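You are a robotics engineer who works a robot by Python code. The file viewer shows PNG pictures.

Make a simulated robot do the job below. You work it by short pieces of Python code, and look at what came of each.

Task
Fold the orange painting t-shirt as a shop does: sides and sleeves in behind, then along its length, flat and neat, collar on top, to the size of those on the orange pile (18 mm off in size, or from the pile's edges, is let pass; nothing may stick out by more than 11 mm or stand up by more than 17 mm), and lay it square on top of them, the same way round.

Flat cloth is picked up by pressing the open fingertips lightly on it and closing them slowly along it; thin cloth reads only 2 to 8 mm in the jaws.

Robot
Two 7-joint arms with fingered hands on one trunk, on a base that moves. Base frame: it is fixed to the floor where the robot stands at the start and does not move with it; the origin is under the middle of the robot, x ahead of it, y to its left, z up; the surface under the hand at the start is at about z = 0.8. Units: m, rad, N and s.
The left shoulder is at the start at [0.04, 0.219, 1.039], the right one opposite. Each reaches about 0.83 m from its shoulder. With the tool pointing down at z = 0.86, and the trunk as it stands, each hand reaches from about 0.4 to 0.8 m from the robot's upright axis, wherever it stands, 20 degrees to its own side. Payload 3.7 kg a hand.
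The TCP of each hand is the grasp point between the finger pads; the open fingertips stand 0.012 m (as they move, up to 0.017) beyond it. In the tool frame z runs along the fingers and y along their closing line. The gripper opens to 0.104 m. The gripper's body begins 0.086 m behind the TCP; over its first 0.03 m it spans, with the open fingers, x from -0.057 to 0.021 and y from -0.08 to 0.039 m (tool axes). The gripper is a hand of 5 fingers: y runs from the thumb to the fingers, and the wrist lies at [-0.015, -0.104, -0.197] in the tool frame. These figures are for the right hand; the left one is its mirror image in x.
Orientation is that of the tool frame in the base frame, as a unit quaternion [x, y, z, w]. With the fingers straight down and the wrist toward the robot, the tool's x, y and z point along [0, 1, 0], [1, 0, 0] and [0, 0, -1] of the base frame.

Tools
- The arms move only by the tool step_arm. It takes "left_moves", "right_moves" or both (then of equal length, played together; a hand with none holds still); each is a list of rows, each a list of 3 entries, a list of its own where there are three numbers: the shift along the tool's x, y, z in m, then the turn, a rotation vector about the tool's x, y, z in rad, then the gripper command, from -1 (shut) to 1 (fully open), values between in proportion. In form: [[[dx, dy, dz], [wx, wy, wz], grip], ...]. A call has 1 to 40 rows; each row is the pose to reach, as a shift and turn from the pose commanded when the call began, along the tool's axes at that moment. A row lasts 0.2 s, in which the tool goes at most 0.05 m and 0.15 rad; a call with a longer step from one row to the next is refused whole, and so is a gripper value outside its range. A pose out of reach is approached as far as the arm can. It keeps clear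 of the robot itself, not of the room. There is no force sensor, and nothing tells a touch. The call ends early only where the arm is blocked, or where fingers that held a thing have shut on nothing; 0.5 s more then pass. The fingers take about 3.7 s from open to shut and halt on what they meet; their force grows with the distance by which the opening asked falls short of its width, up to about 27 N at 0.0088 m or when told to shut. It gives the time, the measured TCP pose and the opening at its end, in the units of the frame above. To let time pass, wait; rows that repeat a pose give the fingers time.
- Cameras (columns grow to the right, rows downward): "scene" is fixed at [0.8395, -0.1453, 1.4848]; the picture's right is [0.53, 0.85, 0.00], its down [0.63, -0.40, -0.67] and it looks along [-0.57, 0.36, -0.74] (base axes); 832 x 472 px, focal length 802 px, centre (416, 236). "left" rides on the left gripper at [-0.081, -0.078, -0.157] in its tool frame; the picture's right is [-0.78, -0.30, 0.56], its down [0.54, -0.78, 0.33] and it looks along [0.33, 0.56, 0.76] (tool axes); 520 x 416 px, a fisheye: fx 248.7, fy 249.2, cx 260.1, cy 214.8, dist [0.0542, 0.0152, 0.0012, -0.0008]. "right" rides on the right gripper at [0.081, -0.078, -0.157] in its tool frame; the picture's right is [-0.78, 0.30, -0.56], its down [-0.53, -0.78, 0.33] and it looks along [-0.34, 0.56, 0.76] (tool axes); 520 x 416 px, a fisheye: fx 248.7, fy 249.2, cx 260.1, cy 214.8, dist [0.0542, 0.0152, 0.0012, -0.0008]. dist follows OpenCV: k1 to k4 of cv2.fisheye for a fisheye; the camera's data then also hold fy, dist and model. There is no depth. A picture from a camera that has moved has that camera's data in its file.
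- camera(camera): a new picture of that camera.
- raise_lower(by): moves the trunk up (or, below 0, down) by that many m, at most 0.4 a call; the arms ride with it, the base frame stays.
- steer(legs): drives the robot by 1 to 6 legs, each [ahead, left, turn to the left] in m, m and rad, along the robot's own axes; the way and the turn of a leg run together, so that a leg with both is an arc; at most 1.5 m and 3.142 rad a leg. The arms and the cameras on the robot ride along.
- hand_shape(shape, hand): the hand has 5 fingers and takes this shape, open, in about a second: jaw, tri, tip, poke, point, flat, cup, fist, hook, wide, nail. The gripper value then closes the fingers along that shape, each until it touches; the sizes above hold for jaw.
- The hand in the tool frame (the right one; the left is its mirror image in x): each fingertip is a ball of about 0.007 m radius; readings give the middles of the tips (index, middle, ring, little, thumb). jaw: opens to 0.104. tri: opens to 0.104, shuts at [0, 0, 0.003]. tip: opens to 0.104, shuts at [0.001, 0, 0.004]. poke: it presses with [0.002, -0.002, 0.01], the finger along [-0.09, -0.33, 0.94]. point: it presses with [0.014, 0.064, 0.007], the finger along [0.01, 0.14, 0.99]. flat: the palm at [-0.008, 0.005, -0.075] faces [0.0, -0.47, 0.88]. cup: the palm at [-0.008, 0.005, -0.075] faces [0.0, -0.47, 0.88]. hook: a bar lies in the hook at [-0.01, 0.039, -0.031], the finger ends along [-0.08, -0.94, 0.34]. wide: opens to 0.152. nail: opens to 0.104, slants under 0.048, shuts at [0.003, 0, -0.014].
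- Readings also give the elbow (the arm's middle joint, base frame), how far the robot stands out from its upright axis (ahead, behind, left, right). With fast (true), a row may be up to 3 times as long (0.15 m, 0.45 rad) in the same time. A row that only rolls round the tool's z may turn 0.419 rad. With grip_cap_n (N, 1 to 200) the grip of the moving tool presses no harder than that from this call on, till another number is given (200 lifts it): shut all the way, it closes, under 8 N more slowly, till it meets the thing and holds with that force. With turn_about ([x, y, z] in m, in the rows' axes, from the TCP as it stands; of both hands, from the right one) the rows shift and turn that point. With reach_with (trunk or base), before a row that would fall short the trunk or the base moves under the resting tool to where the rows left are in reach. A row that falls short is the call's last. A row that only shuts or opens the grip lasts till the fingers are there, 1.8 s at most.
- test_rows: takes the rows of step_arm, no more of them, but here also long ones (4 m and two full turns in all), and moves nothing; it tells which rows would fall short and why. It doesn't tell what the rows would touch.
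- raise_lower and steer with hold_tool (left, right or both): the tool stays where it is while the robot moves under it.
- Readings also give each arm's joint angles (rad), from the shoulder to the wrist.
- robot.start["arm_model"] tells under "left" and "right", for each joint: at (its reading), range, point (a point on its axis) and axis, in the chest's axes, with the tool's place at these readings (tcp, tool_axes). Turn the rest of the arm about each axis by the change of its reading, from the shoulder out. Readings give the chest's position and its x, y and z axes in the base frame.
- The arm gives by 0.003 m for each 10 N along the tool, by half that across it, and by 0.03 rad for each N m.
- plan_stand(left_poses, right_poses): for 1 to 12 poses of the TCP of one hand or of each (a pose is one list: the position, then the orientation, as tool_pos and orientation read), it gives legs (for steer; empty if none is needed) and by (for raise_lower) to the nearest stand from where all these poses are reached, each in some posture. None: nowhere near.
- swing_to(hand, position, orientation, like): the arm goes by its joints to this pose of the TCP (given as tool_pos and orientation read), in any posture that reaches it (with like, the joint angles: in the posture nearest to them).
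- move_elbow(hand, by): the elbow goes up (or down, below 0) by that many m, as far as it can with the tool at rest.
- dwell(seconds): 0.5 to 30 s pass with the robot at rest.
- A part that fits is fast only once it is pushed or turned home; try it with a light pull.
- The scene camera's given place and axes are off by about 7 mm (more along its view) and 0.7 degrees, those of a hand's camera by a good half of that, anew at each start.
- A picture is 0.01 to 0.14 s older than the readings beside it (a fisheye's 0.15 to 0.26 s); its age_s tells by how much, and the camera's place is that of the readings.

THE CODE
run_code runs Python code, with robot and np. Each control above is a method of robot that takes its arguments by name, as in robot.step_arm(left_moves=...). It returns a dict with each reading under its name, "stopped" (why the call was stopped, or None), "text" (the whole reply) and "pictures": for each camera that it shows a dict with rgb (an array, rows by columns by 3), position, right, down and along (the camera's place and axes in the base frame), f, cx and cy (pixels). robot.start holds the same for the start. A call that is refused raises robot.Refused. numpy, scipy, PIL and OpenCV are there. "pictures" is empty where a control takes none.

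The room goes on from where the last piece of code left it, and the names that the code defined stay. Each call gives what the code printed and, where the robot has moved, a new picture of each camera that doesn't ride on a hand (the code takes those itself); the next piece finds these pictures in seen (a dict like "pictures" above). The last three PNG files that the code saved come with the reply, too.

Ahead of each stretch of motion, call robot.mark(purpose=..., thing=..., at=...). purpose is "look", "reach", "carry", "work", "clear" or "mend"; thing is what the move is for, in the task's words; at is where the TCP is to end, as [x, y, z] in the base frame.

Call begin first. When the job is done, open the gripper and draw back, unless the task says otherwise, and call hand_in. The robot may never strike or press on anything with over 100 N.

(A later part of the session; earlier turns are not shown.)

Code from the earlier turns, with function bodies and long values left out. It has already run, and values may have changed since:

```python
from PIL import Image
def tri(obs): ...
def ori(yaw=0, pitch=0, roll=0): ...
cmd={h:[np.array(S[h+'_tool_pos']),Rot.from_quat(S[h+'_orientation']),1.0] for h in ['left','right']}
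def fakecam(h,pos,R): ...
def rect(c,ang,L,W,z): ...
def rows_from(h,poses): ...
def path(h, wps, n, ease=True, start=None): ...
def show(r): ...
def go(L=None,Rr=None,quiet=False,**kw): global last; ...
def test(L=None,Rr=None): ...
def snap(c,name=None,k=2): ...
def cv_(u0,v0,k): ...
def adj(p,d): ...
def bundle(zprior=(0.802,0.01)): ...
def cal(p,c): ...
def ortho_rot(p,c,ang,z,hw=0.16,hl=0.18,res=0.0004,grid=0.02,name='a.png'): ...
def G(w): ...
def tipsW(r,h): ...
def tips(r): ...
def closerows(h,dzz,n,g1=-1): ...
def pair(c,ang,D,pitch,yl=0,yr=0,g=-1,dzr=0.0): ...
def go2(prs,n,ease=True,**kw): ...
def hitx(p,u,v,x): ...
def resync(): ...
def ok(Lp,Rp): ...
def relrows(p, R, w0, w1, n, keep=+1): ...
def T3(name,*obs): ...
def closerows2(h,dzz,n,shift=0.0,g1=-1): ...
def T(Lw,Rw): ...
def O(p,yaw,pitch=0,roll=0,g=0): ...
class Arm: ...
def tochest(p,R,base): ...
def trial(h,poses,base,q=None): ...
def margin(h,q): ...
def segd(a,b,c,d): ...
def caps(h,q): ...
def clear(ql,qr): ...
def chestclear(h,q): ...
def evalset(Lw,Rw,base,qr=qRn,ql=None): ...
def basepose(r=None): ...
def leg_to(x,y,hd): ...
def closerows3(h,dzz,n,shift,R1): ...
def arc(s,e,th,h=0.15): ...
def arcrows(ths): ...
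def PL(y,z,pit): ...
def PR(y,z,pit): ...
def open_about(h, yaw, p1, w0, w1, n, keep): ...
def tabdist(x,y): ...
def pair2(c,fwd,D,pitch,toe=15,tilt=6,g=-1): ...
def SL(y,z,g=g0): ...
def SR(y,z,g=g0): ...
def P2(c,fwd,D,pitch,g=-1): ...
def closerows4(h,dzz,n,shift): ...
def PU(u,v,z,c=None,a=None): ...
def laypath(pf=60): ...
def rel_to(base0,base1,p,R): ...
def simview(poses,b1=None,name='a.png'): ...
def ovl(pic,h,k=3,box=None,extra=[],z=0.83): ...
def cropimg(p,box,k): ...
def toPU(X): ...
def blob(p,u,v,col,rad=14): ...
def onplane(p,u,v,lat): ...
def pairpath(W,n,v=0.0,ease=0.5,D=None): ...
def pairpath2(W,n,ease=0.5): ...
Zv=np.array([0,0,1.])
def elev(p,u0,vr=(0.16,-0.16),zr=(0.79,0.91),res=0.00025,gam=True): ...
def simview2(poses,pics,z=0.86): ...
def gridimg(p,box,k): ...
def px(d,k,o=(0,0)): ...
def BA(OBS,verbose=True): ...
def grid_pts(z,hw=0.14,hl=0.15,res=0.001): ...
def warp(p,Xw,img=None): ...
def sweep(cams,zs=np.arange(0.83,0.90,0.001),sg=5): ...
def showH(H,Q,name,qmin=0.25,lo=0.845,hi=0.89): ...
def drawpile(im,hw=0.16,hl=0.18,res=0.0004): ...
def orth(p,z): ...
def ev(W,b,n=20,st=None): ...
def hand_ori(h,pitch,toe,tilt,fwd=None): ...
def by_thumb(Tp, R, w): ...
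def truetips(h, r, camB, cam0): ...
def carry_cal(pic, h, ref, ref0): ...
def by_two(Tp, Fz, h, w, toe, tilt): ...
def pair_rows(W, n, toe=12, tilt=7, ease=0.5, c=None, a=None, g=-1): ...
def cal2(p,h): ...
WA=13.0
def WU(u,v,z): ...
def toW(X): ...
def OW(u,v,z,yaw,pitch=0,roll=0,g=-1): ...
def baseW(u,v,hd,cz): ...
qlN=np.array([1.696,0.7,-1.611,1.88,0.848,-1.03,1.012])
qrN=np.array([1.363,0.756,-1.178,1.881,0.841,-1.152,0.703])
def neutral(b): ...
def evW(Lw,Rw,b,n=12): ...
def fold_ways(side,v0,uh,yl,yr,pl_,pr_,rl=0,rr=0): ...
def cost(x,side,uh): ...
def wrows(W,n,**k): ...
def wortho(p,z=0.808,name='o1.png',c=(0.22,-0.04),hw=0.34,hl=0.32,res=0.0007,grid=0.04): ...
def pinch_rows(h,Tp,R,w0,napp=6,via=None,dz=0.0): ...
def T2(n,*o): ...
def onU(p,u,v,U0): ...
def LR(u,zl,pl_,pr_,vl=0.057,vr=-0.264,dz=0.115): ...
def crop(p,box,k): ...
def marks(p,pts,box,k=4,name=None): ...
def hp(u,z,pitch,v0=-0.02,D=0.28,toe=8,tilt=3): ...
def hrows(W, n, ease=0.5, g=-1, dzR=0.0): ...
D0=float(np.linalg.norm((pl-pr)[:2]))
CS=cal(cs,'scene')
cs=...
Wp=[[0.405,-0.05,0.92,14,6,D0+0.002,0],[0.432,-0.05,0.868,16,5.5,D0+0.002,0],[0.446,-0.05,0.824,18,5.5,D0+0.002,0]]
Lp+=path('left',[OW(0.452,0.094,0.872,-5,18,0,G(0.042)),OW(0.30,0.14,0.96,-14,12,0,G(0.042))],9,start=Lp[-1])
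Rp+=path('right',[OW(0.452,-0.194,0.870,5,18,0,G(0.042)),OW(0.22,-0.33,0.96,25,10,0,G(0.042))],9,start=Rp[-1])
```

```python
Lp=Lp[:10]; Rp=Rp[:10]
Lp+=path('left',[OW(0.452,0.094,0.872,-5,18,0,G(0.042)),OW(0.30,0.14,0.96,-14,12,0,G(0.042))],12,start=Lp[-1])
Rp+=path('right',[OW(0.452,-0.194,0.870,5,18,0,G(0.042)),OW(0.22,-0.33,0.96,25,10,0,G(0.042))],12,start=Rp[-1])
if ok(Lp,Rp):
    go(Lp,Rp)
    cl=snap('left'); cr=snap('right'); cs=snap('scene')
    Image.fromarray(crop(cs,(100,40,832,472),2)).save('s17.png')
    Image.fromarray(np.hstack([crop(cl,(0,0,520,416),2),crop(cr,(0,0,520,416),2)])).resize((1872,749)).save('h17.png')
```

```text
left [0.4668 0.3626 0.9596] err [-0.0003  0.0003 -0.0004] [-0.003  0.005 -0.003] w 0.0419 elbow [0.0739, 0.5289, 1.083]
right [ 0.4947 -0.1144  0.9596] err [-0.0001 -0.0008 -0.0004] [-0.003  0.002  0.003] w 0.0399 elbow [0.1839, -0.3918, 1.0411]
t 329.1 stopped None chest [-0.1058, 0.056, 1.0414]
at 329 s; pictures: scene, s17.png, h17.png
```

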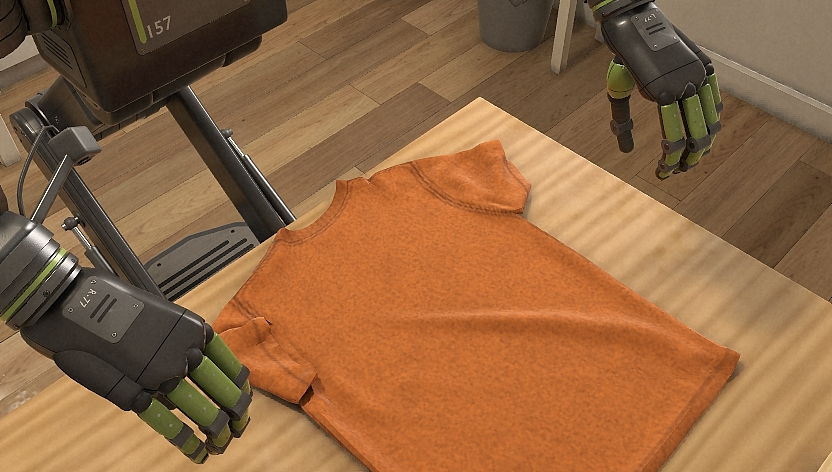

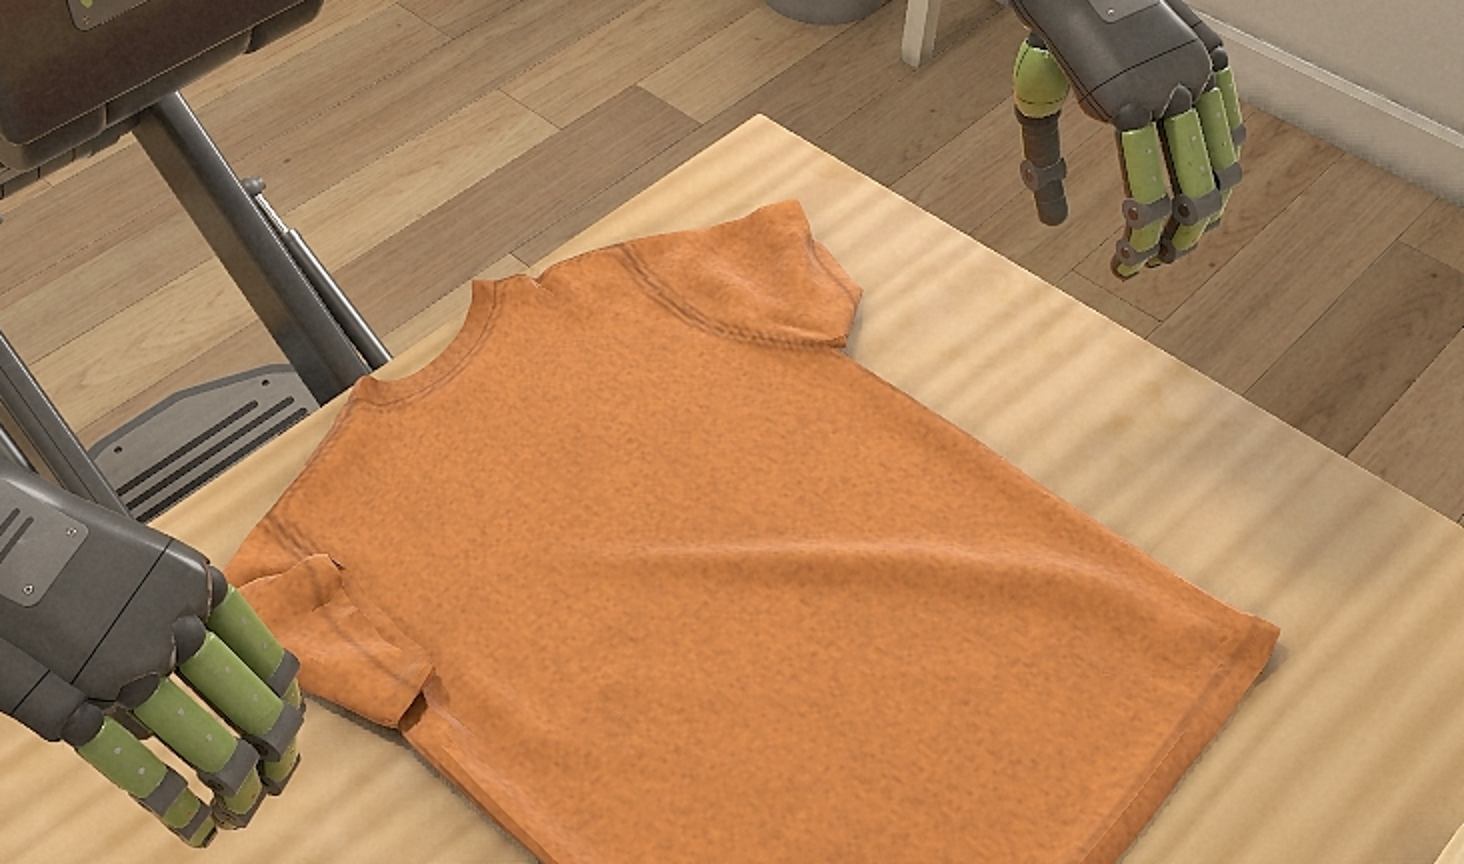

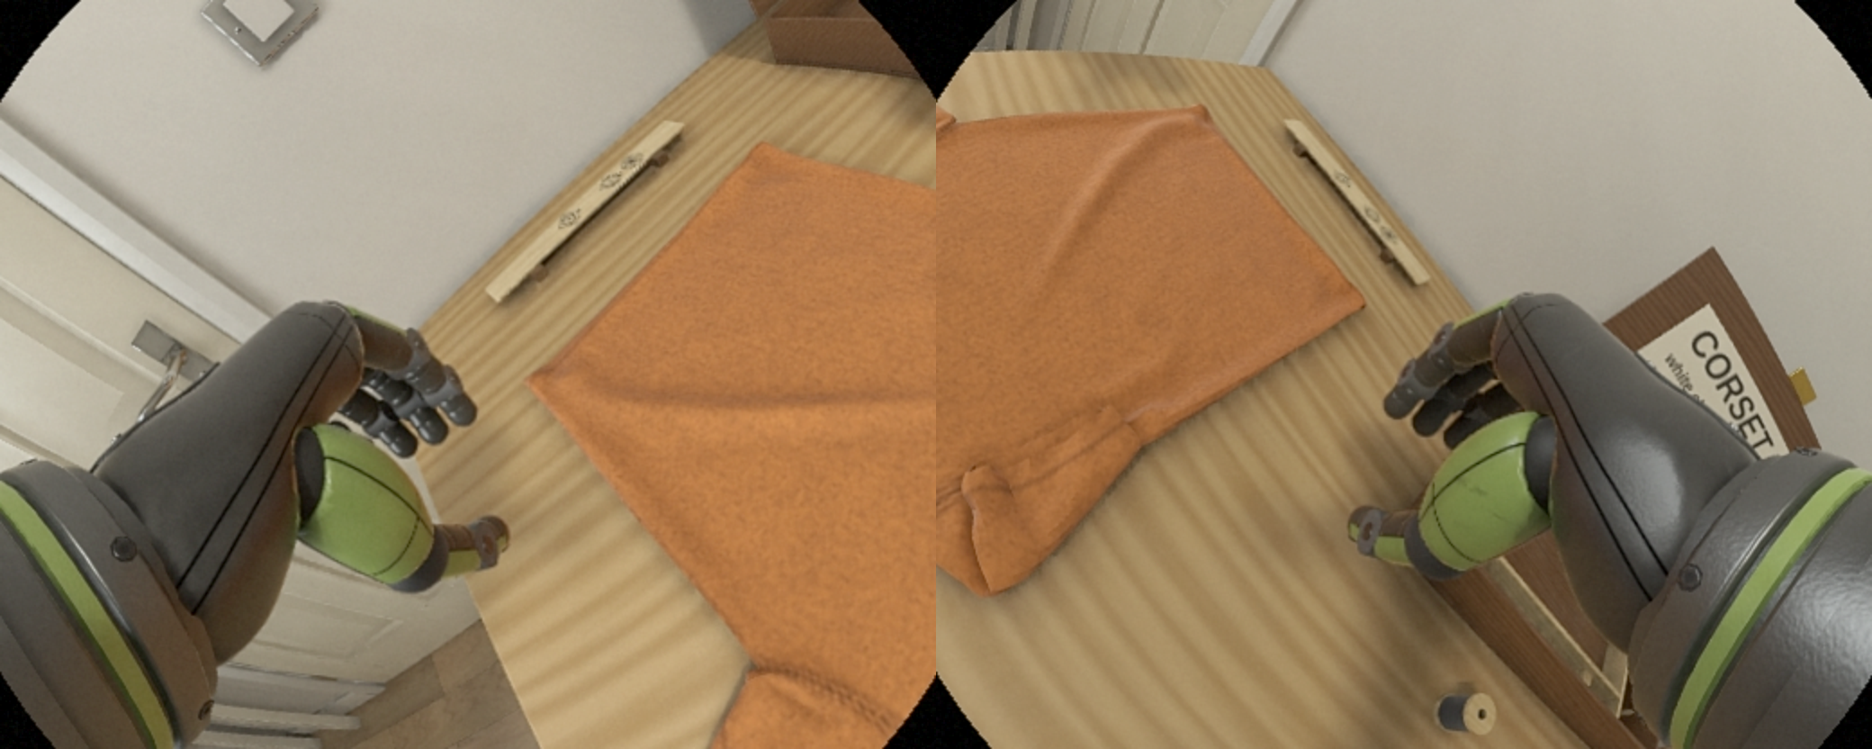

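```python
CS=cal(cs,'scene'); CL=cal(cl,'left'); CR=cal(cr,'right')
CS17,CL17,CR17=CS,CL,CR
wortho(CS,0.807,'o18.png',c=(0.23,-0.04),hw=0.32,hl=0.29,res=0.00055);
a=wortho(CL,0.807,None,c=(0.23,-0.04),hw=0.29,hl=0.29); b_=wortho(CR,0.807,None,c=(0.23,-0.04),hw=0.29,hl=0.29)
Image.fromarray(np.hstack([a,b_])).save('o19.png')
Image.fromarray(np.hstack([crop(cs,(400,125,550,240),6),crop(cs,(205,300,355,415),6)])).save('s19.png')
```

```text
at 329 s; pictures: o18.png, o19.png, s19.png
```

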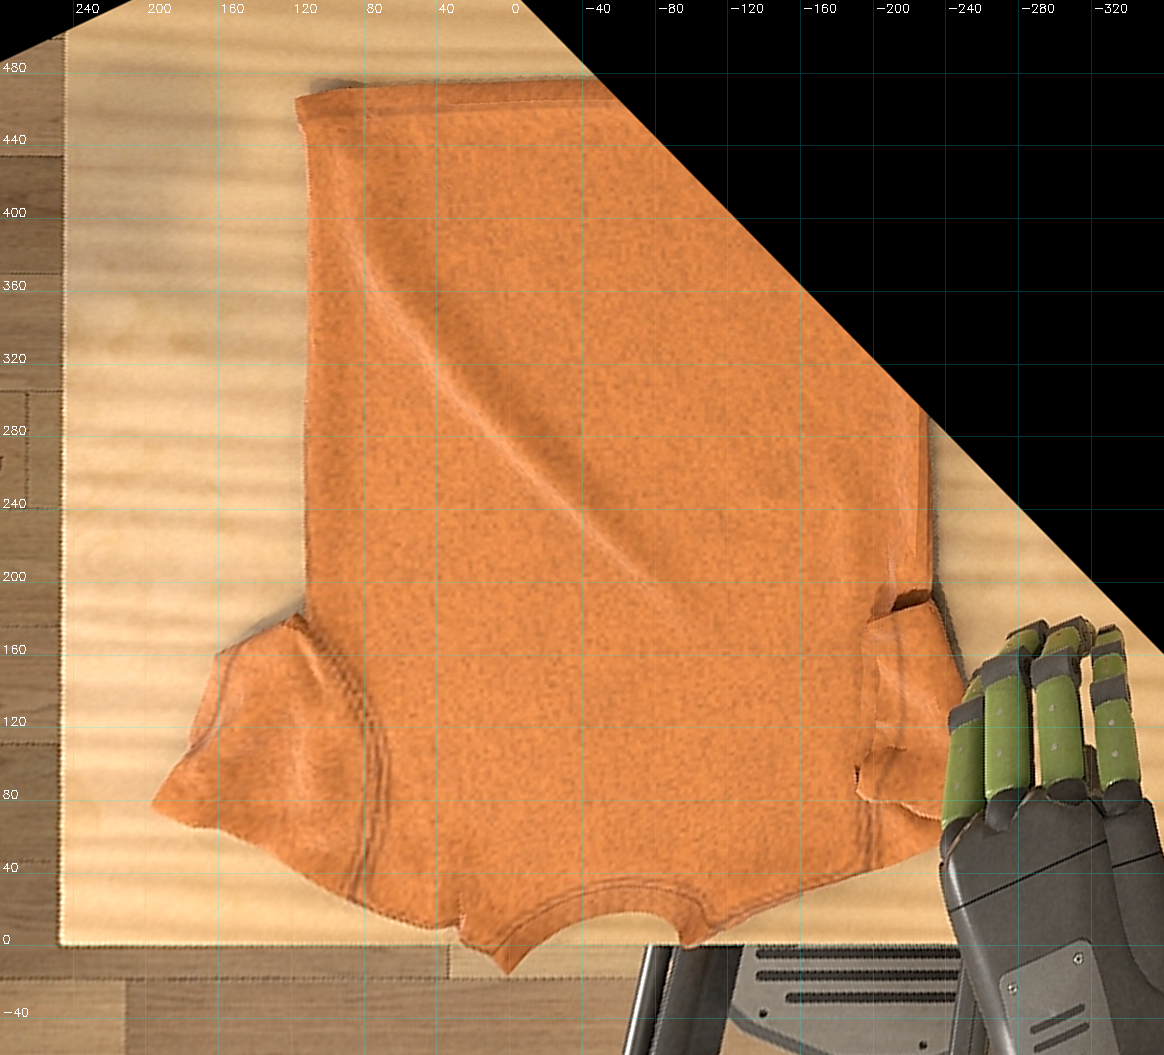

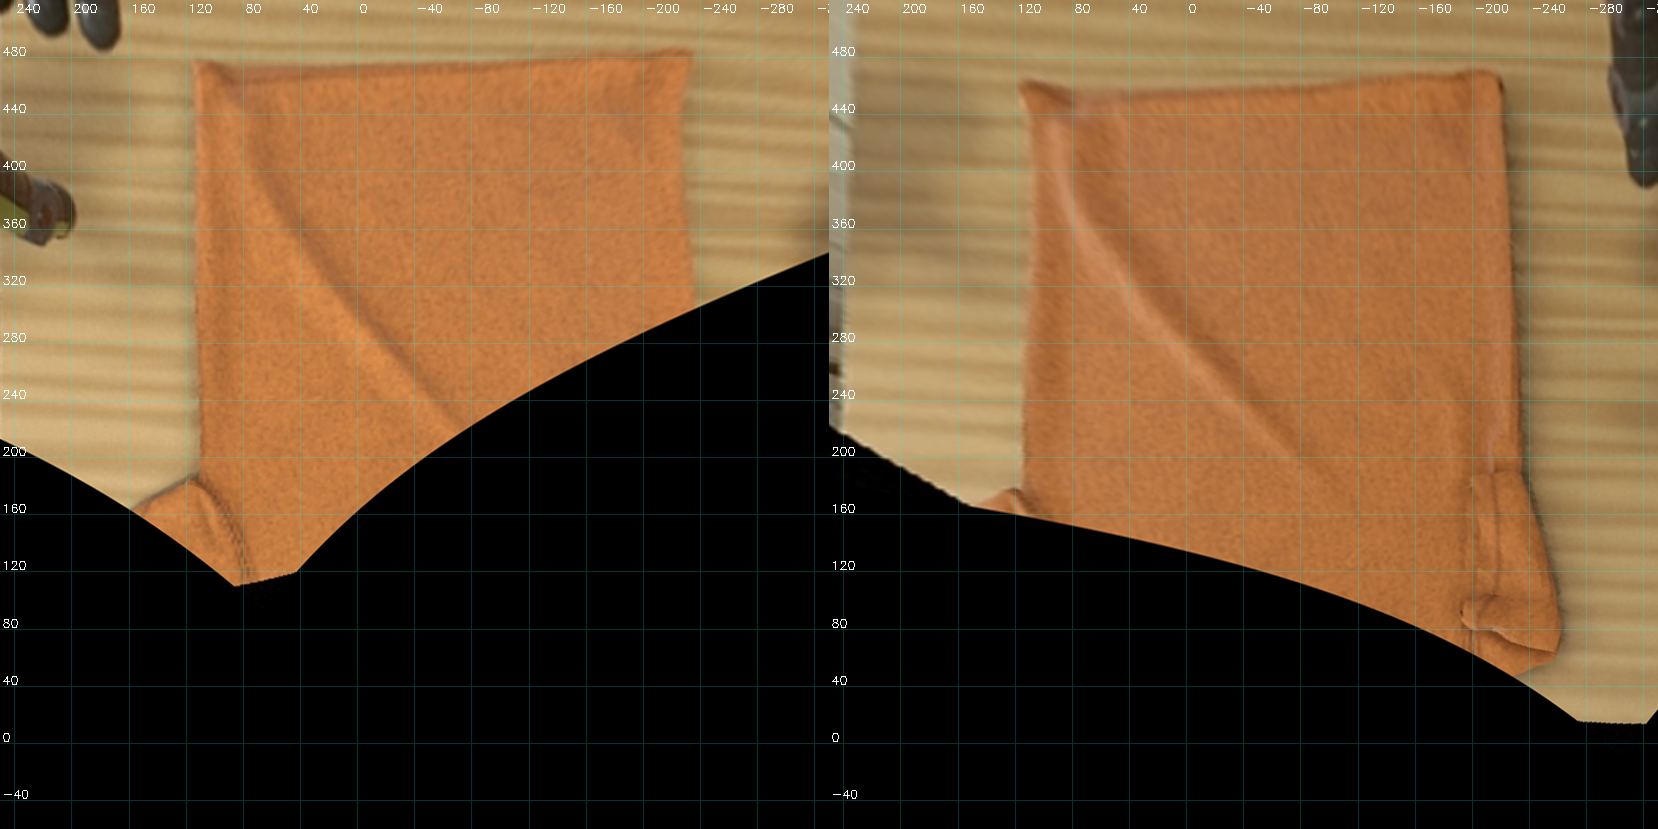

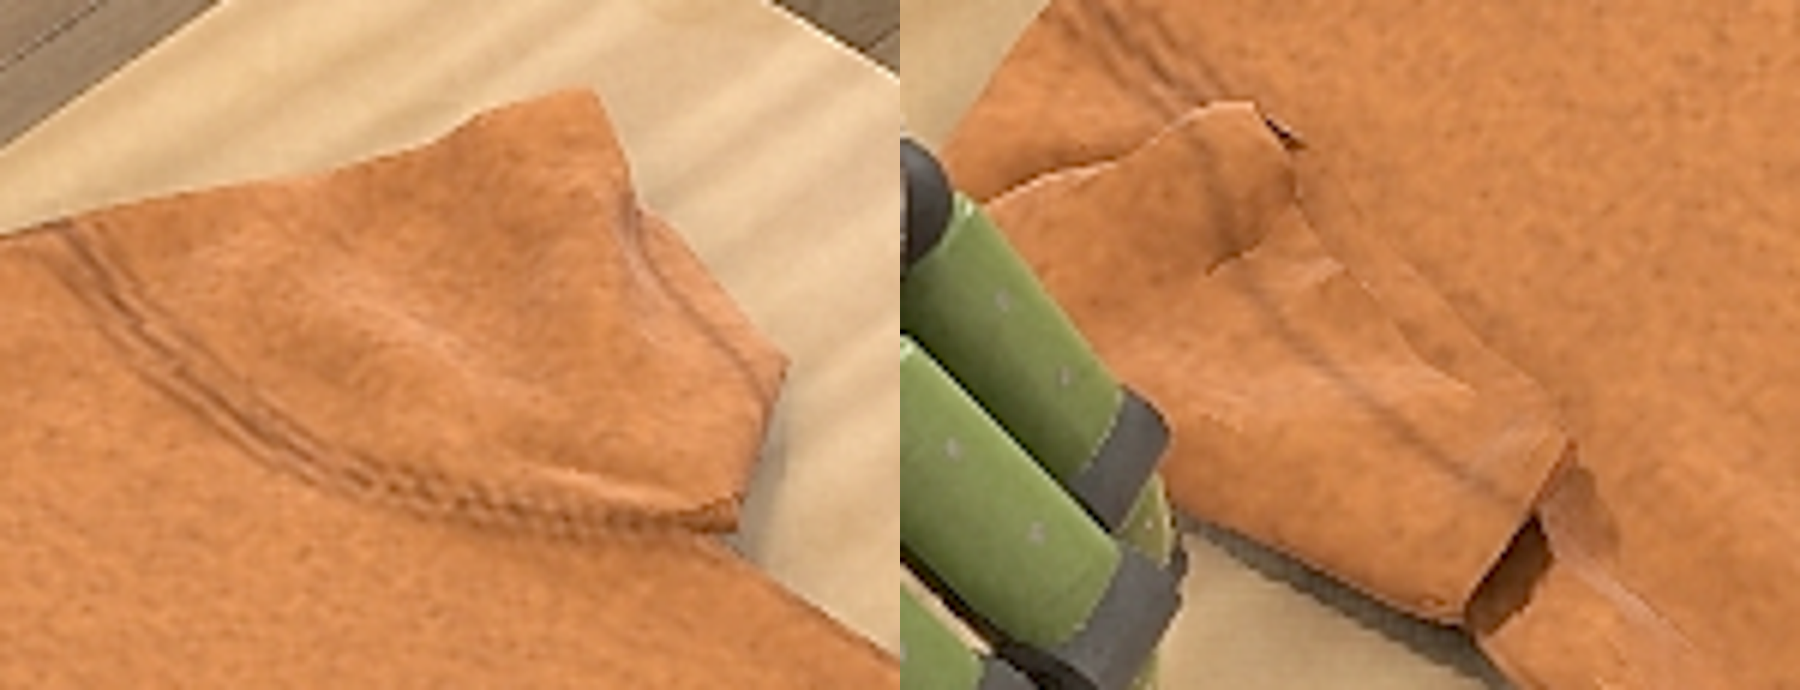

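```python
import itertools,time
v0=-0.053
def ways(side,yS,yH,pS,pH,uS=0.105,uH=0.44):
    if side>0: S=[(0.168,0.812),(0.05,0.935),(-0.08,0.828)]; H=[(0.10,0.812),(0.045,0.875),(-0.012,0.824)]
    else: S=[(-0.235,0.812),(-0.15,0.90),(-0.065,0.83)]; H=[(-0.20,0.812),(-0.15,0.875),(-0.097,0.824)]
    return [OW(uS,v,z,yS,pS) for v,z in S],[OW(uH,v,z,yH,pH) for v,z in H]
t0=time.time(); res={1:[],-1:[]}
for side in (1,-1):
    for vb,hd in itertools.product((0.12,0.2,0.28,0.36),(-20,-30,-40)):
        for yS,yH in ((-60,-60),(-60,-45),(-45,-60)):
            S,H=ways(side,yS,yH,0,0)
            res[side].append((vb,hd,yS,yH,*np.round(evW(H,S,baseW(-0.295,vb,hd,1.03),8),3)))
print(time.time()-t0)
for side in (1,-1):
    print(side)
    for r_ in sorted([x for x in res[side] if x[4]<0.002],key=lambda x:-min(x[5]/0.2,x[6]/0.05,x[7]/0.05))[:10]: print([float(x) for x in r_])
```

```text
10.460673809051514
1
[0.28, -40.0, -60.0, -45.0, 0.001, 0.037, 0.068, 0.128]
-1
at 329 s; pictures: none, as the robot has not moved
```

```python
def evh(h,W,b,n=6):
    N=neutral(b); i=0 if h=='left' else 1
    P=path(h,[W[0]],6,start=N[i])+path(h,W[1:],n,start=W[0])
    o=trial(h,[N[i]]+P,b,qlN if i==0 else qrN)[6:]
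    return max(a[1] for a in o),min(margin(h,a[0]) for a in o),min(chestclear(h,a[0]) for a in o),o
t0=time.time()
for side in (1,-1):
  print('side',side)
  for vb,hd in itertools.product((0.1,0.2,0.3),(-20,-30,-40)):
    row=[]
    for uH,yH in ((0.44,-60),(0.44,-35),(0.42,-60),(0.42,-35)):
        S,H=ways(side,-60,yH,0,0,uH=uH); e,m,c_,_=evh('left',H,baseW(-0.295,vb,hd,1.03)); row.append(f'{e:.3f}/{m:.2f}')
    row.append('|')
    for yS in (-75,-60,-45,-30):
        S,H=ways(side,yS,-60,0,0); e,m,c_,_=evh('right',S,baseW(-0.295,vb,hd,1.03)); row.append(f'{e:.3f}/{m:.2f}/{c_:.2f}')
    print(vb,hd,*row)
print(time.time()-t0)
```

```text
side 1
0.1 -20 0.012/0.10 0.000/0.57 0.000/0.46 0.000/0.73 | 0.132/0.03/0.13 0.136/0.03/0.13 0.050/0.03/0.11 0.105/0.08/0.11
0.1 -30 0.000/0.71 0.000/0.95 0.000/0.89 0.000/0.94 | 0.159/0.03/0.11 0.161/0.03/0.09 0.265/0.13/0.11 0.111/0.03/0.09
0.1 -40 0.000/0.94 0.000/0.94 0.000/0.96 0.000/0.93 | 0.325/0.05/0.11 0.181/0.03/0.04 0.300/0.10/0.10 0.328/0.07/0.09
0.2 -20 0.065/0.10 0.033/0.10 0.041/0.13 0.014/0.10 | 0.000/0.05/0.14 0.000/0.12/0.14 0.000/0.20/0.13 0.000/0.29/0.13
0.2 -30 0.012/0.10 0.000/0.46 0.000/0.40 0.000/0.69 | 0.042/0.03/0.14 0.080/0.03/0.13 0.000/0.05/0.11 0.000/0.14/0.10
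0.2 -40 0.000/0.68 0.000/0.89 0.000/0.86 0.000/0.93 | 0.149/0.03/0.11 0.239/0.03/0.12 0.113/0.07/0.11 0.134/0.08/0.09
0.3 -20 0.164/0.24 0.140/0.41 0.136/0.41 0.108/0.10 | 0.000/0.32/0.17 0.000/0.34/0.17 0.000/0.36/0.16 0.000/0.40/0.16
0.3 -30 0.079/0.10 0.064/0.12 0.053/0.10 0.040/0.28 | 0.000/0.17/0.16 0.000/0.25/0.16 0.000/0.35/0.15 0.000/0.42/0.15
0.3 -40 0.028/0.10 0.012/0.17 0.010/0.20 0.000/0.40 | 0.000/0.03/0.15 0.000/0.09/0.14 0.000/0.19/0.13 0.000/0.29/0.14
side -1
0.1 -20 0.128/0.43 0.117/0.31 0.117/0.32 0.086/0.10 | 0.000/0.29/0.18 0.000/0.34/0.18 0.000/0.40/0.18 0.000/0.44/0.17
0.1 -30 0.075/0.10 0.047/0.10 0.045/0.10 0.038/0.17 | 0.000/0.24/0.18 0.000/0.33/0.18 0.000/0.43/0.17 0.000/0.47/0.17
0.1 -40 0.022/0.10 0.002/0.10 0.001/0.10 0.000/0.52 | 0.000/0.07/0.17 0.000/0.17/0.15 0.000/0.27/0.15 0.000/0.37/0.16
0.2 -20 0.216/0.42 0.184/0.26 0.181/0.29 0.162/0.18 | 0.000/0.30/0.21 0.000/0.34/0.20 0.000/0.39/0.20 0.000/0.42/0.20
0.2 -30 0.138/0.03 0.126/0.10 0.124/0.23 0.124/0.42 | 0.000/0.35/0.20 0.000/0.39/0.21 0.000/0.44/0.21 0.000/0.49/0.21
0.2 -40 0.110/0.27 0.086/0.17 0.081/0.04 0.062/0.12 | 0.000/0.32/0.19 0.000/0.42/0.20 0.000/0.47/0.21 0.000/0.51/0.21
0.3 -20 0.309/0.41 0.308/0.40 0.327/0.44 0.322/0.42 | 0.000/0.30/0.24 0.000/0.36/0.24 0.000/0.43/0.23 0.000/0.49/0.24
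0.3 -30 0.256/0.54 0.233/0.40 0.222/0.38 0.218/0.39 | 0.000/0.35/0.23 0.000/0.41/0.24 0.000/0.47/0.24 0.000/0.52/0.24
0.3 -40 0.193/0.59 0.169/0.35 0.161/0.24 0.149/0.14 | 0.000/0.39/0.22 0.000/0.44/0.23 0.000/0.49/0.23 0.000/0.57/0.23
7.1946704387664795
at 329 s; pictures: none, as the robot has not moved
```

```python
def ways2(side,yS,yH,rH=6,uS=0.105,uH=0.437,rS=0):
    if side>0: S=[(0.168,0.812),(0.05,0.935),(-0.08,0.828)]; H=[(0.10,0.812),(0.045,0.875),(-0.012,0.824)]
    else: S=[(-0.235,0.812),(-0.15,0.90),(-0.065,0.83)]; H=[(-0.20,0.812),(-0.15,0.875),(-0.097,0.824)]
    return [OW(uS,v,z,y,0,rS) for (v,z),y in zip(S,np.linspace(*yS,3))],[OW(uH,v,z,y,0,rH+dr) for (v,z),y,dr in zip(H,np.linspace(*yH,3),(0,5,10))]
t0=time.time()
for side,vbs in ((1,(0.19,0.22,0.25)),(-1,(-0.02,0.02,0.06))):
  print('side',side)
  for vb,hd,cz in itertools.product(vbs,(-25,-30,-35),(0.98,1.03)):
    S,H=ways2(side,(-55,-80),(-62,-80)); b=baseW(-0.295,vb,hd,cz)
    e,m,c_,oL=evh('left',H,b); e2,m2,c2,oR=evh('right',S,b); cl_=min(clear(a[0],b_[0]) for a,b_ in zip(oL,oR))
    print(vb,hd,cz,f'hem {e:.3f}/{m:.2f}  sleeve {e2:.3f}/{m2:.2f}/{c2:.2f} arms {cl_:.3f}')
print(time.time()-t0)
```

```text
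side 1
0.19 -25 0.98 hem 0.011/0.10  sleeve 0.000/0.05/0.13 arms 0.013
0.19 -25 1.03 hem 0.008/0.04  sleeve 0.000/0.04/0.13 arms 0.024
0.19 -30 0.98 hem 0.000/0.47  sleeve 0.048/0.03/0.11 arms 0.042
0.19 -30 1.03 hem 0.000/0.49  sleeve 0.045/0.03/0.11 arms 0.043
0.19 -35 0.98 hem 0.000/0.72  sleeve 0.056/0.03/0.10 arms 0.068
0.19 -35 1.03 hem 0.000/0.73  sleeve 0.052/0.03/0.10 arms 0.068
0.22 -25 0.98 hem 0.027/0.10  sleeve 0.000/0.13/0.13 arms 0.011
0.22 -25 1.03 hem 0.027/0.22  sleeve 0.000/0.13/0.13 arms 0.021
0.22 -30 0.98 hem 0.004/0.10  sleeve 0.000/0.06/0.12 arms 0.030
0.22 -30 1.03 hem 0.003/0.10  sleeve 0.000/0.05/0.12 arms 0.040
0.22 -35 0.98 hem 0.000/0.55  sleeve 0.099/0.06/0.12 arms 0.057
0.22 -35 1.03 hem 0.000/0.56  sleeve 0.048/0.03/0.11 arms 0.058
0.25 -25 0.98 hem 0.044/0.16  sleeve 0.000/0.22/0.14 arms -0.002
0.25 -25 1.03 hem 0.044/0.10  sleeve 0.000/0.21/0.14 arms 0.003
0.25 -30 0.98 hem 0.023/0.22  sleeve 0.000/0.14/0.13 arms 0.032
0.25 -30 1.03 hem 0.021/0.10  sleeve 0.000/0.14/0.13 arms 0.041
0.25 -35 0.98 hem 0.000/0.15  sleeve 0.000/0.07/0.12 arms 0.046
0.25 -35 1.03 hem 0.000/0.22  sleeve 0.000/0.06/0.12 arms 0.055
side -1
-0.02 -25 0.98 hem 0.004/0.10  sleeve 0.002/0.03/0.13 arms 0.039
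-0.02 -25 1.03 hem 0.004/0.10  sleeve 0.002/0.03/0.15 arms 0.042
-0.02 -30 0.98 hem 0.000/0.54  sleeve 0.032/0.03/0.13 arms 0.061
-0.02 -30 1.03 hem 0.000/0.55  sleeve 0.109/0.03/0.15 arms 0.070
-0.02 -35 0.98 hem 0.000/0.76  sleeve 0.061/0.03/0.12 arms 0.079
-0.02 -35 1.03 hem 0.000/0.77  sleeve 0.062/0.03/0.13 arms 0.081
0.02 -25 0.98 hem 0.036/0.10  sleeve 0.000/0.09/0.14 arms 0.026
0.02 -25 1.03 hem 0.037/0.16  sleeve 0.000/0.07/0.16 arms 0.038
0.02 -30 0.98 hem 0.004/0.10  sleeve 0.000/0.03/0.14 arms 0.053
0.02 -30 1.03 hem 0.003/0.10  sleeve 0.000/0.03/0.15 arms 0.056
0.02 -35 0.98 hem 0.000/0.55  sleeve 0.020/0.03/0.14 arms 0.072
0.02 -35 1.03 hem 0.000/0.55  sleeve 0.035/0.03/0.15 arms 0.075
0.06 -25 0.98 hem 0.051/0.23  sleeve 0.000/0.20/0.15 arms 0.023
0.06 -25 1.03 hem 0.051/0.10  sleeve 0.000/0.19/0.17 arms 0.020
0.06 -30 0.98 hem 0.036/0.10  sleeve 0.000/0.12/0.15 arms 0.038
0.06 -30 1.03 hem 0.037/0.13  sleeve 0.000/0.11/0.17 arms 0.053
0.06 -35 0.98 hem 0.005/0.10  sleeve 0.000/0.04/0.14 arms 0.066
0.06 -35 1.03 hem 0.005/0.10  sleeve 0.000/0.05/0.16 arms 0.069
3.0063581466674805
at 329 s; pictures: none, as the robot has not moved
```

```python
def lw(yS=(58,72),yH=(55,72),rH=-4):
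    S=[by_thumb(WU(0.107,0.148,0.81),ori(WA+yS[0],0,0),0.042),OW(0.111,0.155,0.812,yS[0]),OW(0.111,0.045,0.905,np.mean(yS)),OW(0.111,-0.07,0.83,yS[1])]
    H=[by_thumb(WU(0.42,0.084,0.81),ori(WA+yH[0],0,rH),0.048),OW(0.425,0.091,0.812,yH[0],0,rH),OW(0.425,0.048,0.855,np.mean(yH),0,rH-3),OW(0.425,0.003,0.824,yH[1],0,rH-6)]
    return S,H
for vb,hd in itertools.product((-0.11,-0.14,-0.17,-0.20),(26,30,34,38)):
    S,H=lw(); b=baseW(-0.295,vb,hd,1.03)
    e,m,c_,oR=evh('right',H,b,9); e2,m2,c2,oL=evh('left',S,b,9); cl_=min(clear(a[0],b_[0]) for a,b_ in zip(oL,oR))
    print(vb,hd,f'hem {e:.3f}/{m:.2f}  sleeve {e2:.3f}/{m2:.2f}/{c2:.2f} arms {cl_:.3f}', np.round(oL[-1][0],2))
print(robot.start['arm_model']['left']['range'])
```

```text
-0.11 26 hem 0.021/0.11  sleeve 0.003/0.03/0.15 arms 0.009 [ 1.67 -0.36 -1.67  1.38  1.31 -1.98  2.48]
-0.11 30 hem 0.001/0.10  sleeve 0.047/0.03/0.15 arms 0.040 [ 1.66 -0.33 -1.64  1.44  1.27 -1.98  2.48]
-0.11 34 hem 0.000/0.53  sleeve 0.049/0.03/0.13 arms 0.052 [ 1.59 -0.37 -1.59  1.45  1.17 -1.98  2.39]
-0.11 38 hem 0.000/0.72  sleeve 0.078/0.03/0.12 arms 0.074 [ 1.55 -0.36 -1.55  1.51  1.09 -1.98  2.34]
-0.14 26 hem 0.039/0.10  sleeve 0.000/0.06/0.16 arms 0.004 [ 1.96 -0.34 -1.92  1.45  1.63 -1.67  2.5 ]
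-0.14 30 hem 0.021/0.11  sleeve 0.000/0.03/0.15 arms 0.020 [ 1.78 -0.37 -1.76  1.39  1.41 -1.84  2.44]
-0.14 34 hem 0.001/0.10  sleeve 0.018/0.03/0.14 arms 0.039 [ 1.61 -0.37 -1.61  1.41  1.18 -1.98  2.35]
-0.14 38 hem 0.000/0.52  sleeve 0.042/0.03/0.13 arms 0.061 [ 1.57 -0.37 -1.57  1.45  1.1  -1.98  2.31]
-0.17 26 hem 0.057/0.10  sleeve 0.000/0.14/0.17 arms -0.001 [ 1.97 -0.26 -1.95  1.52  1.61 -1.65  2.49]
-0.17 30 hem 0.039/0.10  sleeve 0.000/0.08/0.16 arms 0.015 [ 1.95 -0.33 -1.92  1.47  1.58 -1.66  2.44]
-0.17 34 hem 0.022/0.15  sleeve 0.000/0.03/0.15 arms 0.031 [ 1.85 -0.37 -1.82  1.41  1.45 -1.75  2.39]
-0.17 38 hem 0.003/0.10  sleeve 0.012/0.03/0.14 arms 0.049 [ 1.58 -0.37 -1.59  1.4   1.11 -1.98  2.27]
-0.2 26 hem 0.084/0.10  sleeve 0.000/0.22/0.17 arms -0.020 [ 1.96 -0.18 -1.96  1.59  1.57 -1.64  2.48]
-0.2 30 hem 0.059/0.10  sleeve 0.000/0.16/0.17 arms 0.008 [ 1.94 -0.24 -1.93  1.53  1.54 -1.65  2.43]
-0.2 34 hem 0.041/0.10  sleeve 0.000/0.10/0.17 arms 0.025 [ 1.92 -0.31 -1.9   1.47  1.51 -1.66  2.38]
-0.2 38 hem 0.024/0.20  sleeve 0.000/0.03/0.15 arms 0.039 [ 1.9  -0.37 -1.86  1.41  1.47 -1.67  2.32]
[[-1.15192, 2.96706], [-0.40143, 2.56563], [-2.56563, 2.56563], [0.03491, 2.51327], [-2.86234, 2.86234], [-2.00713, 2.00713], [-3.00197, 3.00197]]
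at 329 s; pictures: none, as the robot has not moved
```

```python
def lw2(x):
    vb,hd,cz,yS0,yS1,rS1,pS1,yH0,yH1,uH=x
    S=[by_thumb(WU(0.107,0.148,0.81),ori(WA+yS0,0,0),0.042),OW(0.111,0.155,0.812,yS0),OW(0.111,0.045,0.905,(yS0+yS1)/2,pS1/2,rS1/2),OW(0.111,-0.07,0.83,yS1,pS1,rS1)]
    H=[by_thumb(WU(uH,0.084,0.81),ori(WA+yH0,0,-4),0.048),OW(uH+0.005,0.091,0.812,yH0,0,-4),OW(uH+0.005,0.048,0.855,(yH0+yH1)/2,0,-7),OW(uH+0.005,0.003,0.824,yH1,0,-10)]
    return S,H,baseW(-0.295,vb,hd,cz)
def evx(x,f=lw2,hs=('left','right')):
    S,H,b=f(x); e,m,c_,oR=evh(hs[1],H,b,9); e2,m2,c2,oL=evh(hs[0],S,b,9); cl_=min(clear(a[0],b_[0]) for a,b_ in zip(oL,oR))
    return e,m,e2,m2,c2,cl_
def cost(x,f=lw2,hs=('left','right')):
    e,m,e2,m2,c2,cl_=evx(x,f,hs)
    return 300*(e+e2)+8*max(0,0.35-m)+15*max(0,0.15-m2)+60*max(0,0.055-cl_)-0.008*(abs(x[3])+abs(x[4])+abs(x[7])+abs(x[8]))/2-12*x[9]
lo=np.array([-0.25,15,0.98,40,40,-20,-25,40,40,0.395]); hi=np.array([-0.05,45,1.14,65,80,20,15,65,80,0.425])
rng=np.random.default_rng(0); x=np.array([-0.13,33,1.04,45,50,0,0,50,60,0.41]); c=cost(x); t0=time.time()
while time.time()-t0<70:
    y=np.clip(x+(hi-lo)*rng.normal(size=10)*0.15*(rng.random(10)<0.4),lo,hi); cy=cost(y)
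    if cy<c: x,c=y,cy
print(np.round(x,3),c,np.round(evx(x),3)); xL=x
```

```text
[ -0.158  45.      0.98   65.     80.    -17.051 -25.     65.     80.
   0.425] -6.227472213350074 [0.    0.599 0.    0.16  0.141 0.113]
at 329 s; pictures: none, as the robot has not moved
```

```python
lo=np.array([-0.25,25,1.04,45,45,-15,-8,45,45,0.41]); hi=np.array([-0.05,48,1.0401,62,80,15,15,62,80,0.422])
x=np.clip(xL,lo,hi); c=cost(x); t0=time.time()
while time.time()-t0<60:
    y=np.clip(x+(hi-lo)*rng.normal(size=10)*0.15*(rng.random(10)<0.4),lo,hi); cy=cost(y)
    if cy<c: x,c=y,cy
print(np.round(x,3),c,np.round(evx(x),3)); xL=x
S,H,b=lw2(x)
for h,Wy in (('left',S),('right',H)):
    o=evh(h,Wy,b,9)[3]
    print(h,np.round(o[0][0],2),np.round(o[-1][0],2))
```

```text
[ -0.18   44.732   1.04   62.     60.256 -15.     -8.     62.     80.
   0.422] -6.076366792372415 [0.    0.475 0.    0.15  0.121 0.101]
left [ 1.53  0.08 -1.62  1.42  0.9  -1.57  1.67] [ 1.72 -0.25 -1.72  1.63  1.14 -1.47  2.28]
right [ 1.42  0.43 -1.18  0.51  1.34 -0.97 -0.31] [ 1.3   0.86 -1.13  1.06  1.47 -1.05 -0.56]
at 329 s; pictures: none, as the robot has not moved
```

```python
b=baseW(-0.297,-0.18,44.5,1.04); leg=leg_to(b[0],b[1],b[2]); print(leg)
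robot.mark(purpose='reach',thing='left side and sleeve of the orange t-shirt',at=[float(x) for x in WU(0.115,0.16,0.81)])
r=robot.steer(legs=[leg]); last=r; print(r['stopped'],basepose(),toW(np.array([*basepose()[:2],0]))); resync(); show(r)
print(toW(cmd['left'][0]),toW(cmd['right'][0]))
cs=snap('scene'); cl=snap('left'); cr=snap('right')
Image.fromarray(np.hstack([crop(cl,(0,0,520,416),2),crop(cr,(0,0,520,416),2)])).resize((1872,749)).save('h20.png')
```

```text
[-0.029635281254602852, -0.15496271513413826, 0.7775643198967395]
None (-0.0448, -0.0858, np.float64(57.3530752925954), 1.0414) [-0.29953841 -0.18147725  0.        ]
left [-0.0008  0.0004 -0.0003]
right [-0.0005  0.0003  0.0006]
left [0.151  0.536  0.9602] err [ 0.0008 -0.0004  0.0003] [0. 0. 0.] w 0.0419 elbow [-0.2458, 0.379, 1.0831]
right [0.5049 0.216  0.9596] err [ 0.0005 -0.0003 -0.0006] [0. 0. 0.] w 0.0399 elbow [0.479, -0.1991, 1.041]
t 331.4 stopped None chest [-0.0419, -0.0841, 1.0414]
[0.03048112 0.3809237  0.95989993] [ 0.30354057 -0.01061971  0.96019065]
at 331 s; pictures: scene, h20.png
```

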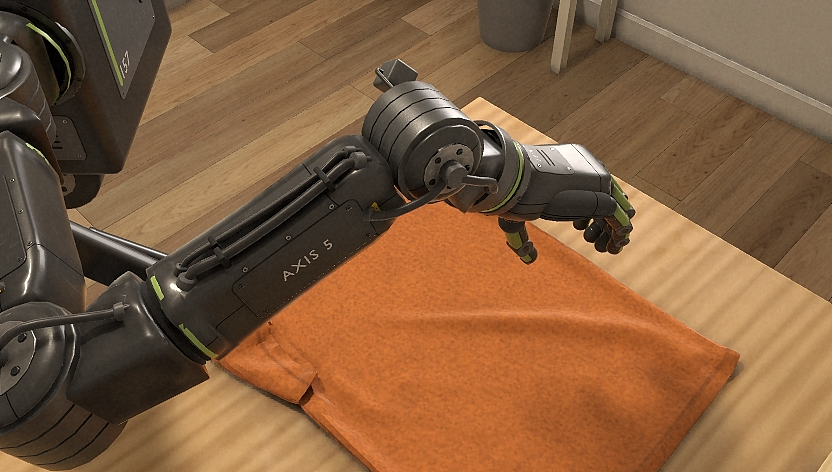

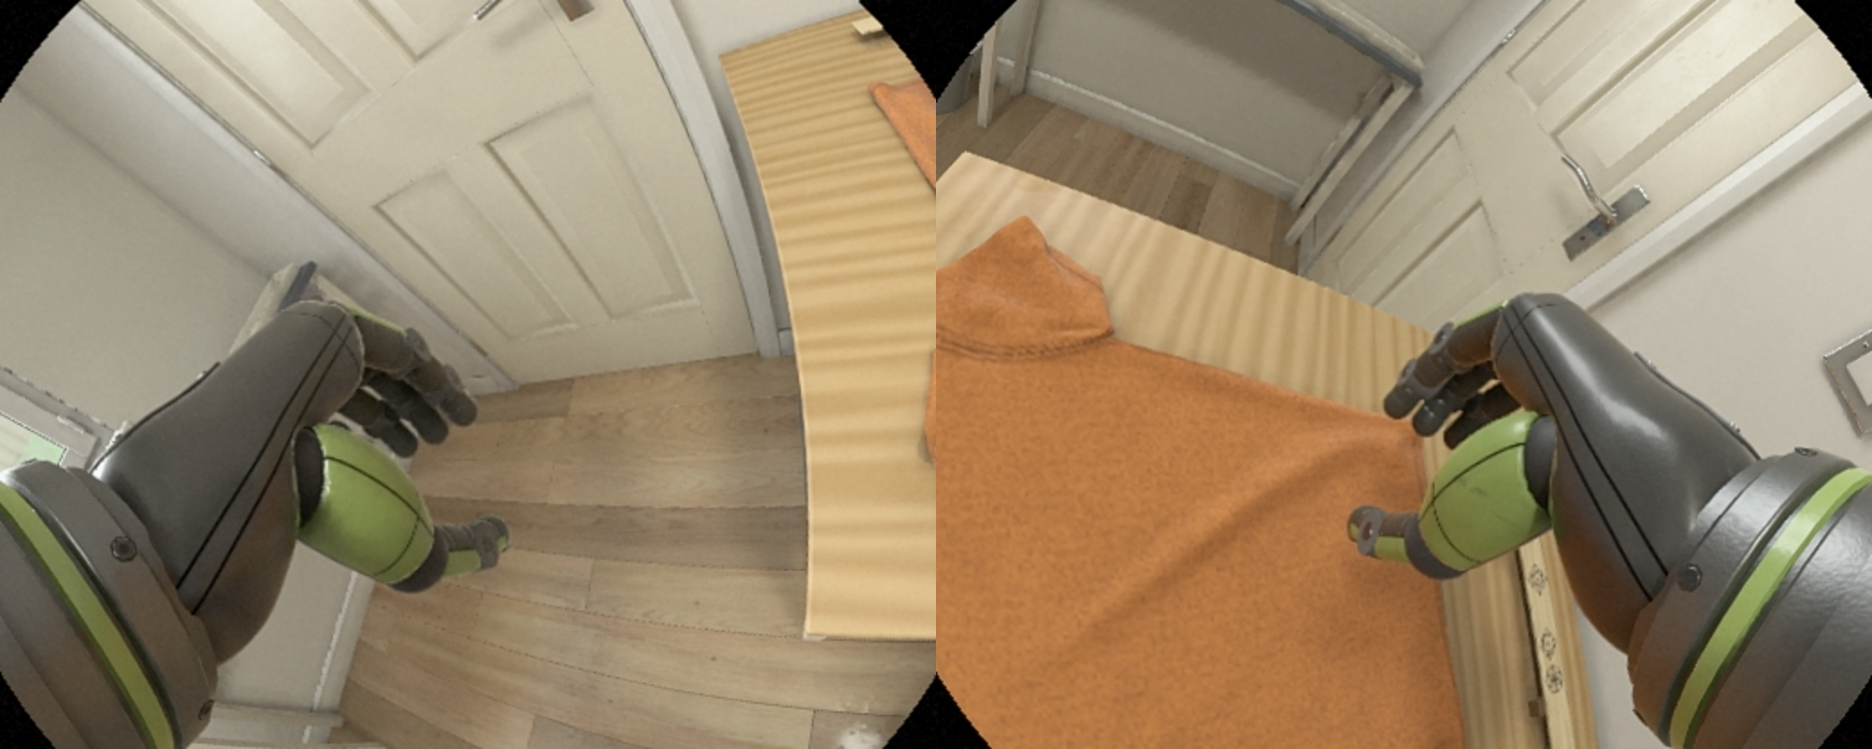

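```python
RS=ori(WA+60,0,0); RH=ori(WA+62,0,-4)
TS=WU(0.107,0.148,0.809); TH=WU(0.424,0.083,0.806)
aS=by_thumb(TS+Zv*0.035,RS,0.042); aH=by_thumb(TH+Zv*0.035,RH,0.046)
Lp=path('left',[OW(0.10,0.22,0.90,52,4,0,G(0.042)),aS],10); Rp=path('right',[aH],10)
L2=path('left',[by_thumb(TS,RS,0.042),by_thumb(TS,RS,0.0)],4,start=aS); R2=path('right',[by_thumb(TH,RH,0.046),by_thumb(TH,RH,0.0)],4,start=aH)
L2+=path('left',[OW(0.111,0.13,0.865,60,-1,-2),OW(0.111,0.045,0.905,60,-3,-7),OW(0.111,-0.07,0.83,60,-6,-14)],14,start=L2[-1])
R2+=path('right',[OW(0.428,0.08,0.84,65,0,-5),OW(0.428,0.048,0.855,70,0,-7),OW(0.428,0.003,0.824,78,0,-10)],14,start=R2[-1])
if ok(Lp+L2,Rp+R2):
    go(Lp,Rp)
    cs=snap('scene'); cl=snap('left'); cr=snap('right'); CL=cal(cl,'left'); CR=cal(cr,'right')
    tl=tipsW(last,'left').copy(); tl[:,2]=0.808; tr=tipsW(last,'right').copy(); tr[:,2]=0.806
    Image.fromarray(np.hstack([marks(CL,tl,(180,150,460,400),3),marks(CR,tr,(60,150,340,400),3)])).save('h21.png')
```

```text
left [0.2855 0.3548 0.8465] err [-0.      0.0009  0.    ] [0.    0.002 0.004] w 0.0419 elbow [-0.044, 0.3388, 1.0591]
right [0.6087 0.3649 0.8431] err [ 0.0003  0.0007 -0.0004] [-0.001  0.005 -0.003] w 0.0446 elbow [0.42, 0.0171, 1.0249]
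t 334.6 stopped None chest [-0.0411, -0.0825, 1.0409]
at 335 s; pictures: scene, h21.png
```

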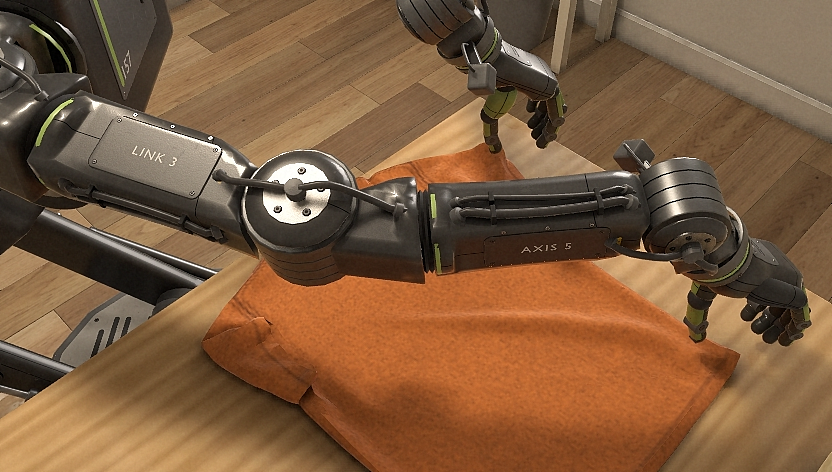

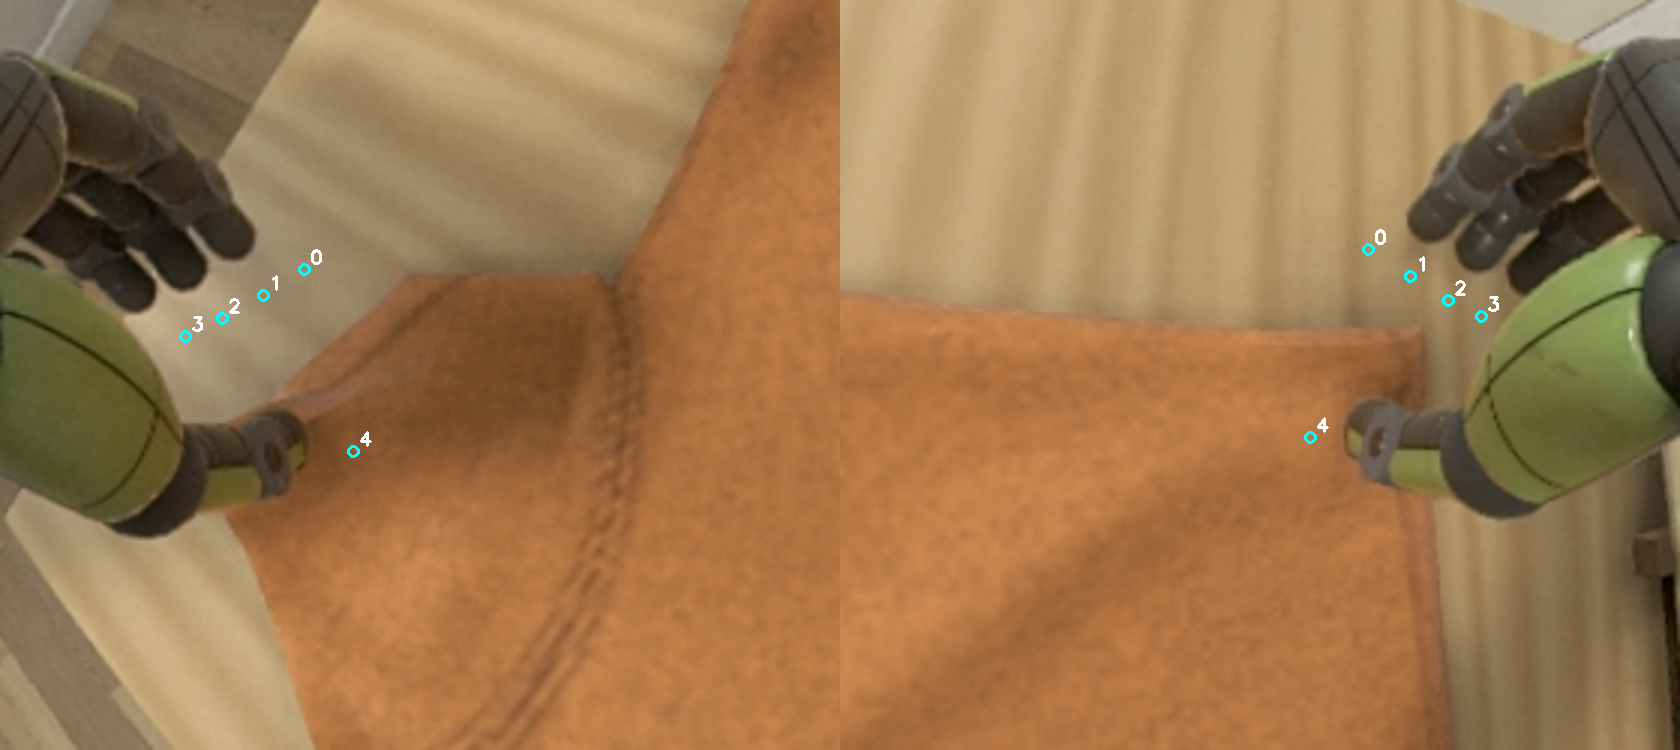

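```python
RS=ori(WA+60,-2,0); RH=ori(WA+62,-1,-3)
TS=WU(0.108,0.149,0.8105); TH=WU(0.425,0.083,0.8065)
Lp=path('left',[by_thumb(TS,RS,0.042)],3); Rp=path('right',[by_thumb(TH,RH,0.046)],3)
if ok(Lp,Rp):
    go(Lp,Rp)
    print([toW(x).round(4) for x in tipsW(last,'left')]); print([toW(x).round(4) for x in tipsW(last,'right')])
```

```text
left [0.2862 0.356  0.8154] err [-0.0001  0.0008  0.0034] [-0.004  0.002  0.004] w 0.0422 elbow [-0.0421, 0.3391, 1.0387]
right [0.6087 0.3648 0.8124] err [-0.0008  0.0004  0.0039] [-0.    -0.002  0.001] w 0.0449 elbow [0.408, 0.031, 1.014]
t 335.7 stopped None chest [-0.0423, -0.0838, 1.041]
[array([0.1415, 0.1957, 0.8106]), array([0.1276, 0.2038, 0.8114]), array([0.1134, 0.213 , 0.8144]), array([0.1009, 0.2224, 0.8263]), array([0.1069, 0.1496, 0.813 ])]
[array([0.4478, 0.1403, 0.8078]), array([0.4624, 0.1313, 0.8081]), array([0.4772, 0.1244, 0.8133]), array([0.4913, 0.1196, 0.8266]), array([0.425 , 0.0842, 0.8093])]
at 336 s; pictures: scene
```

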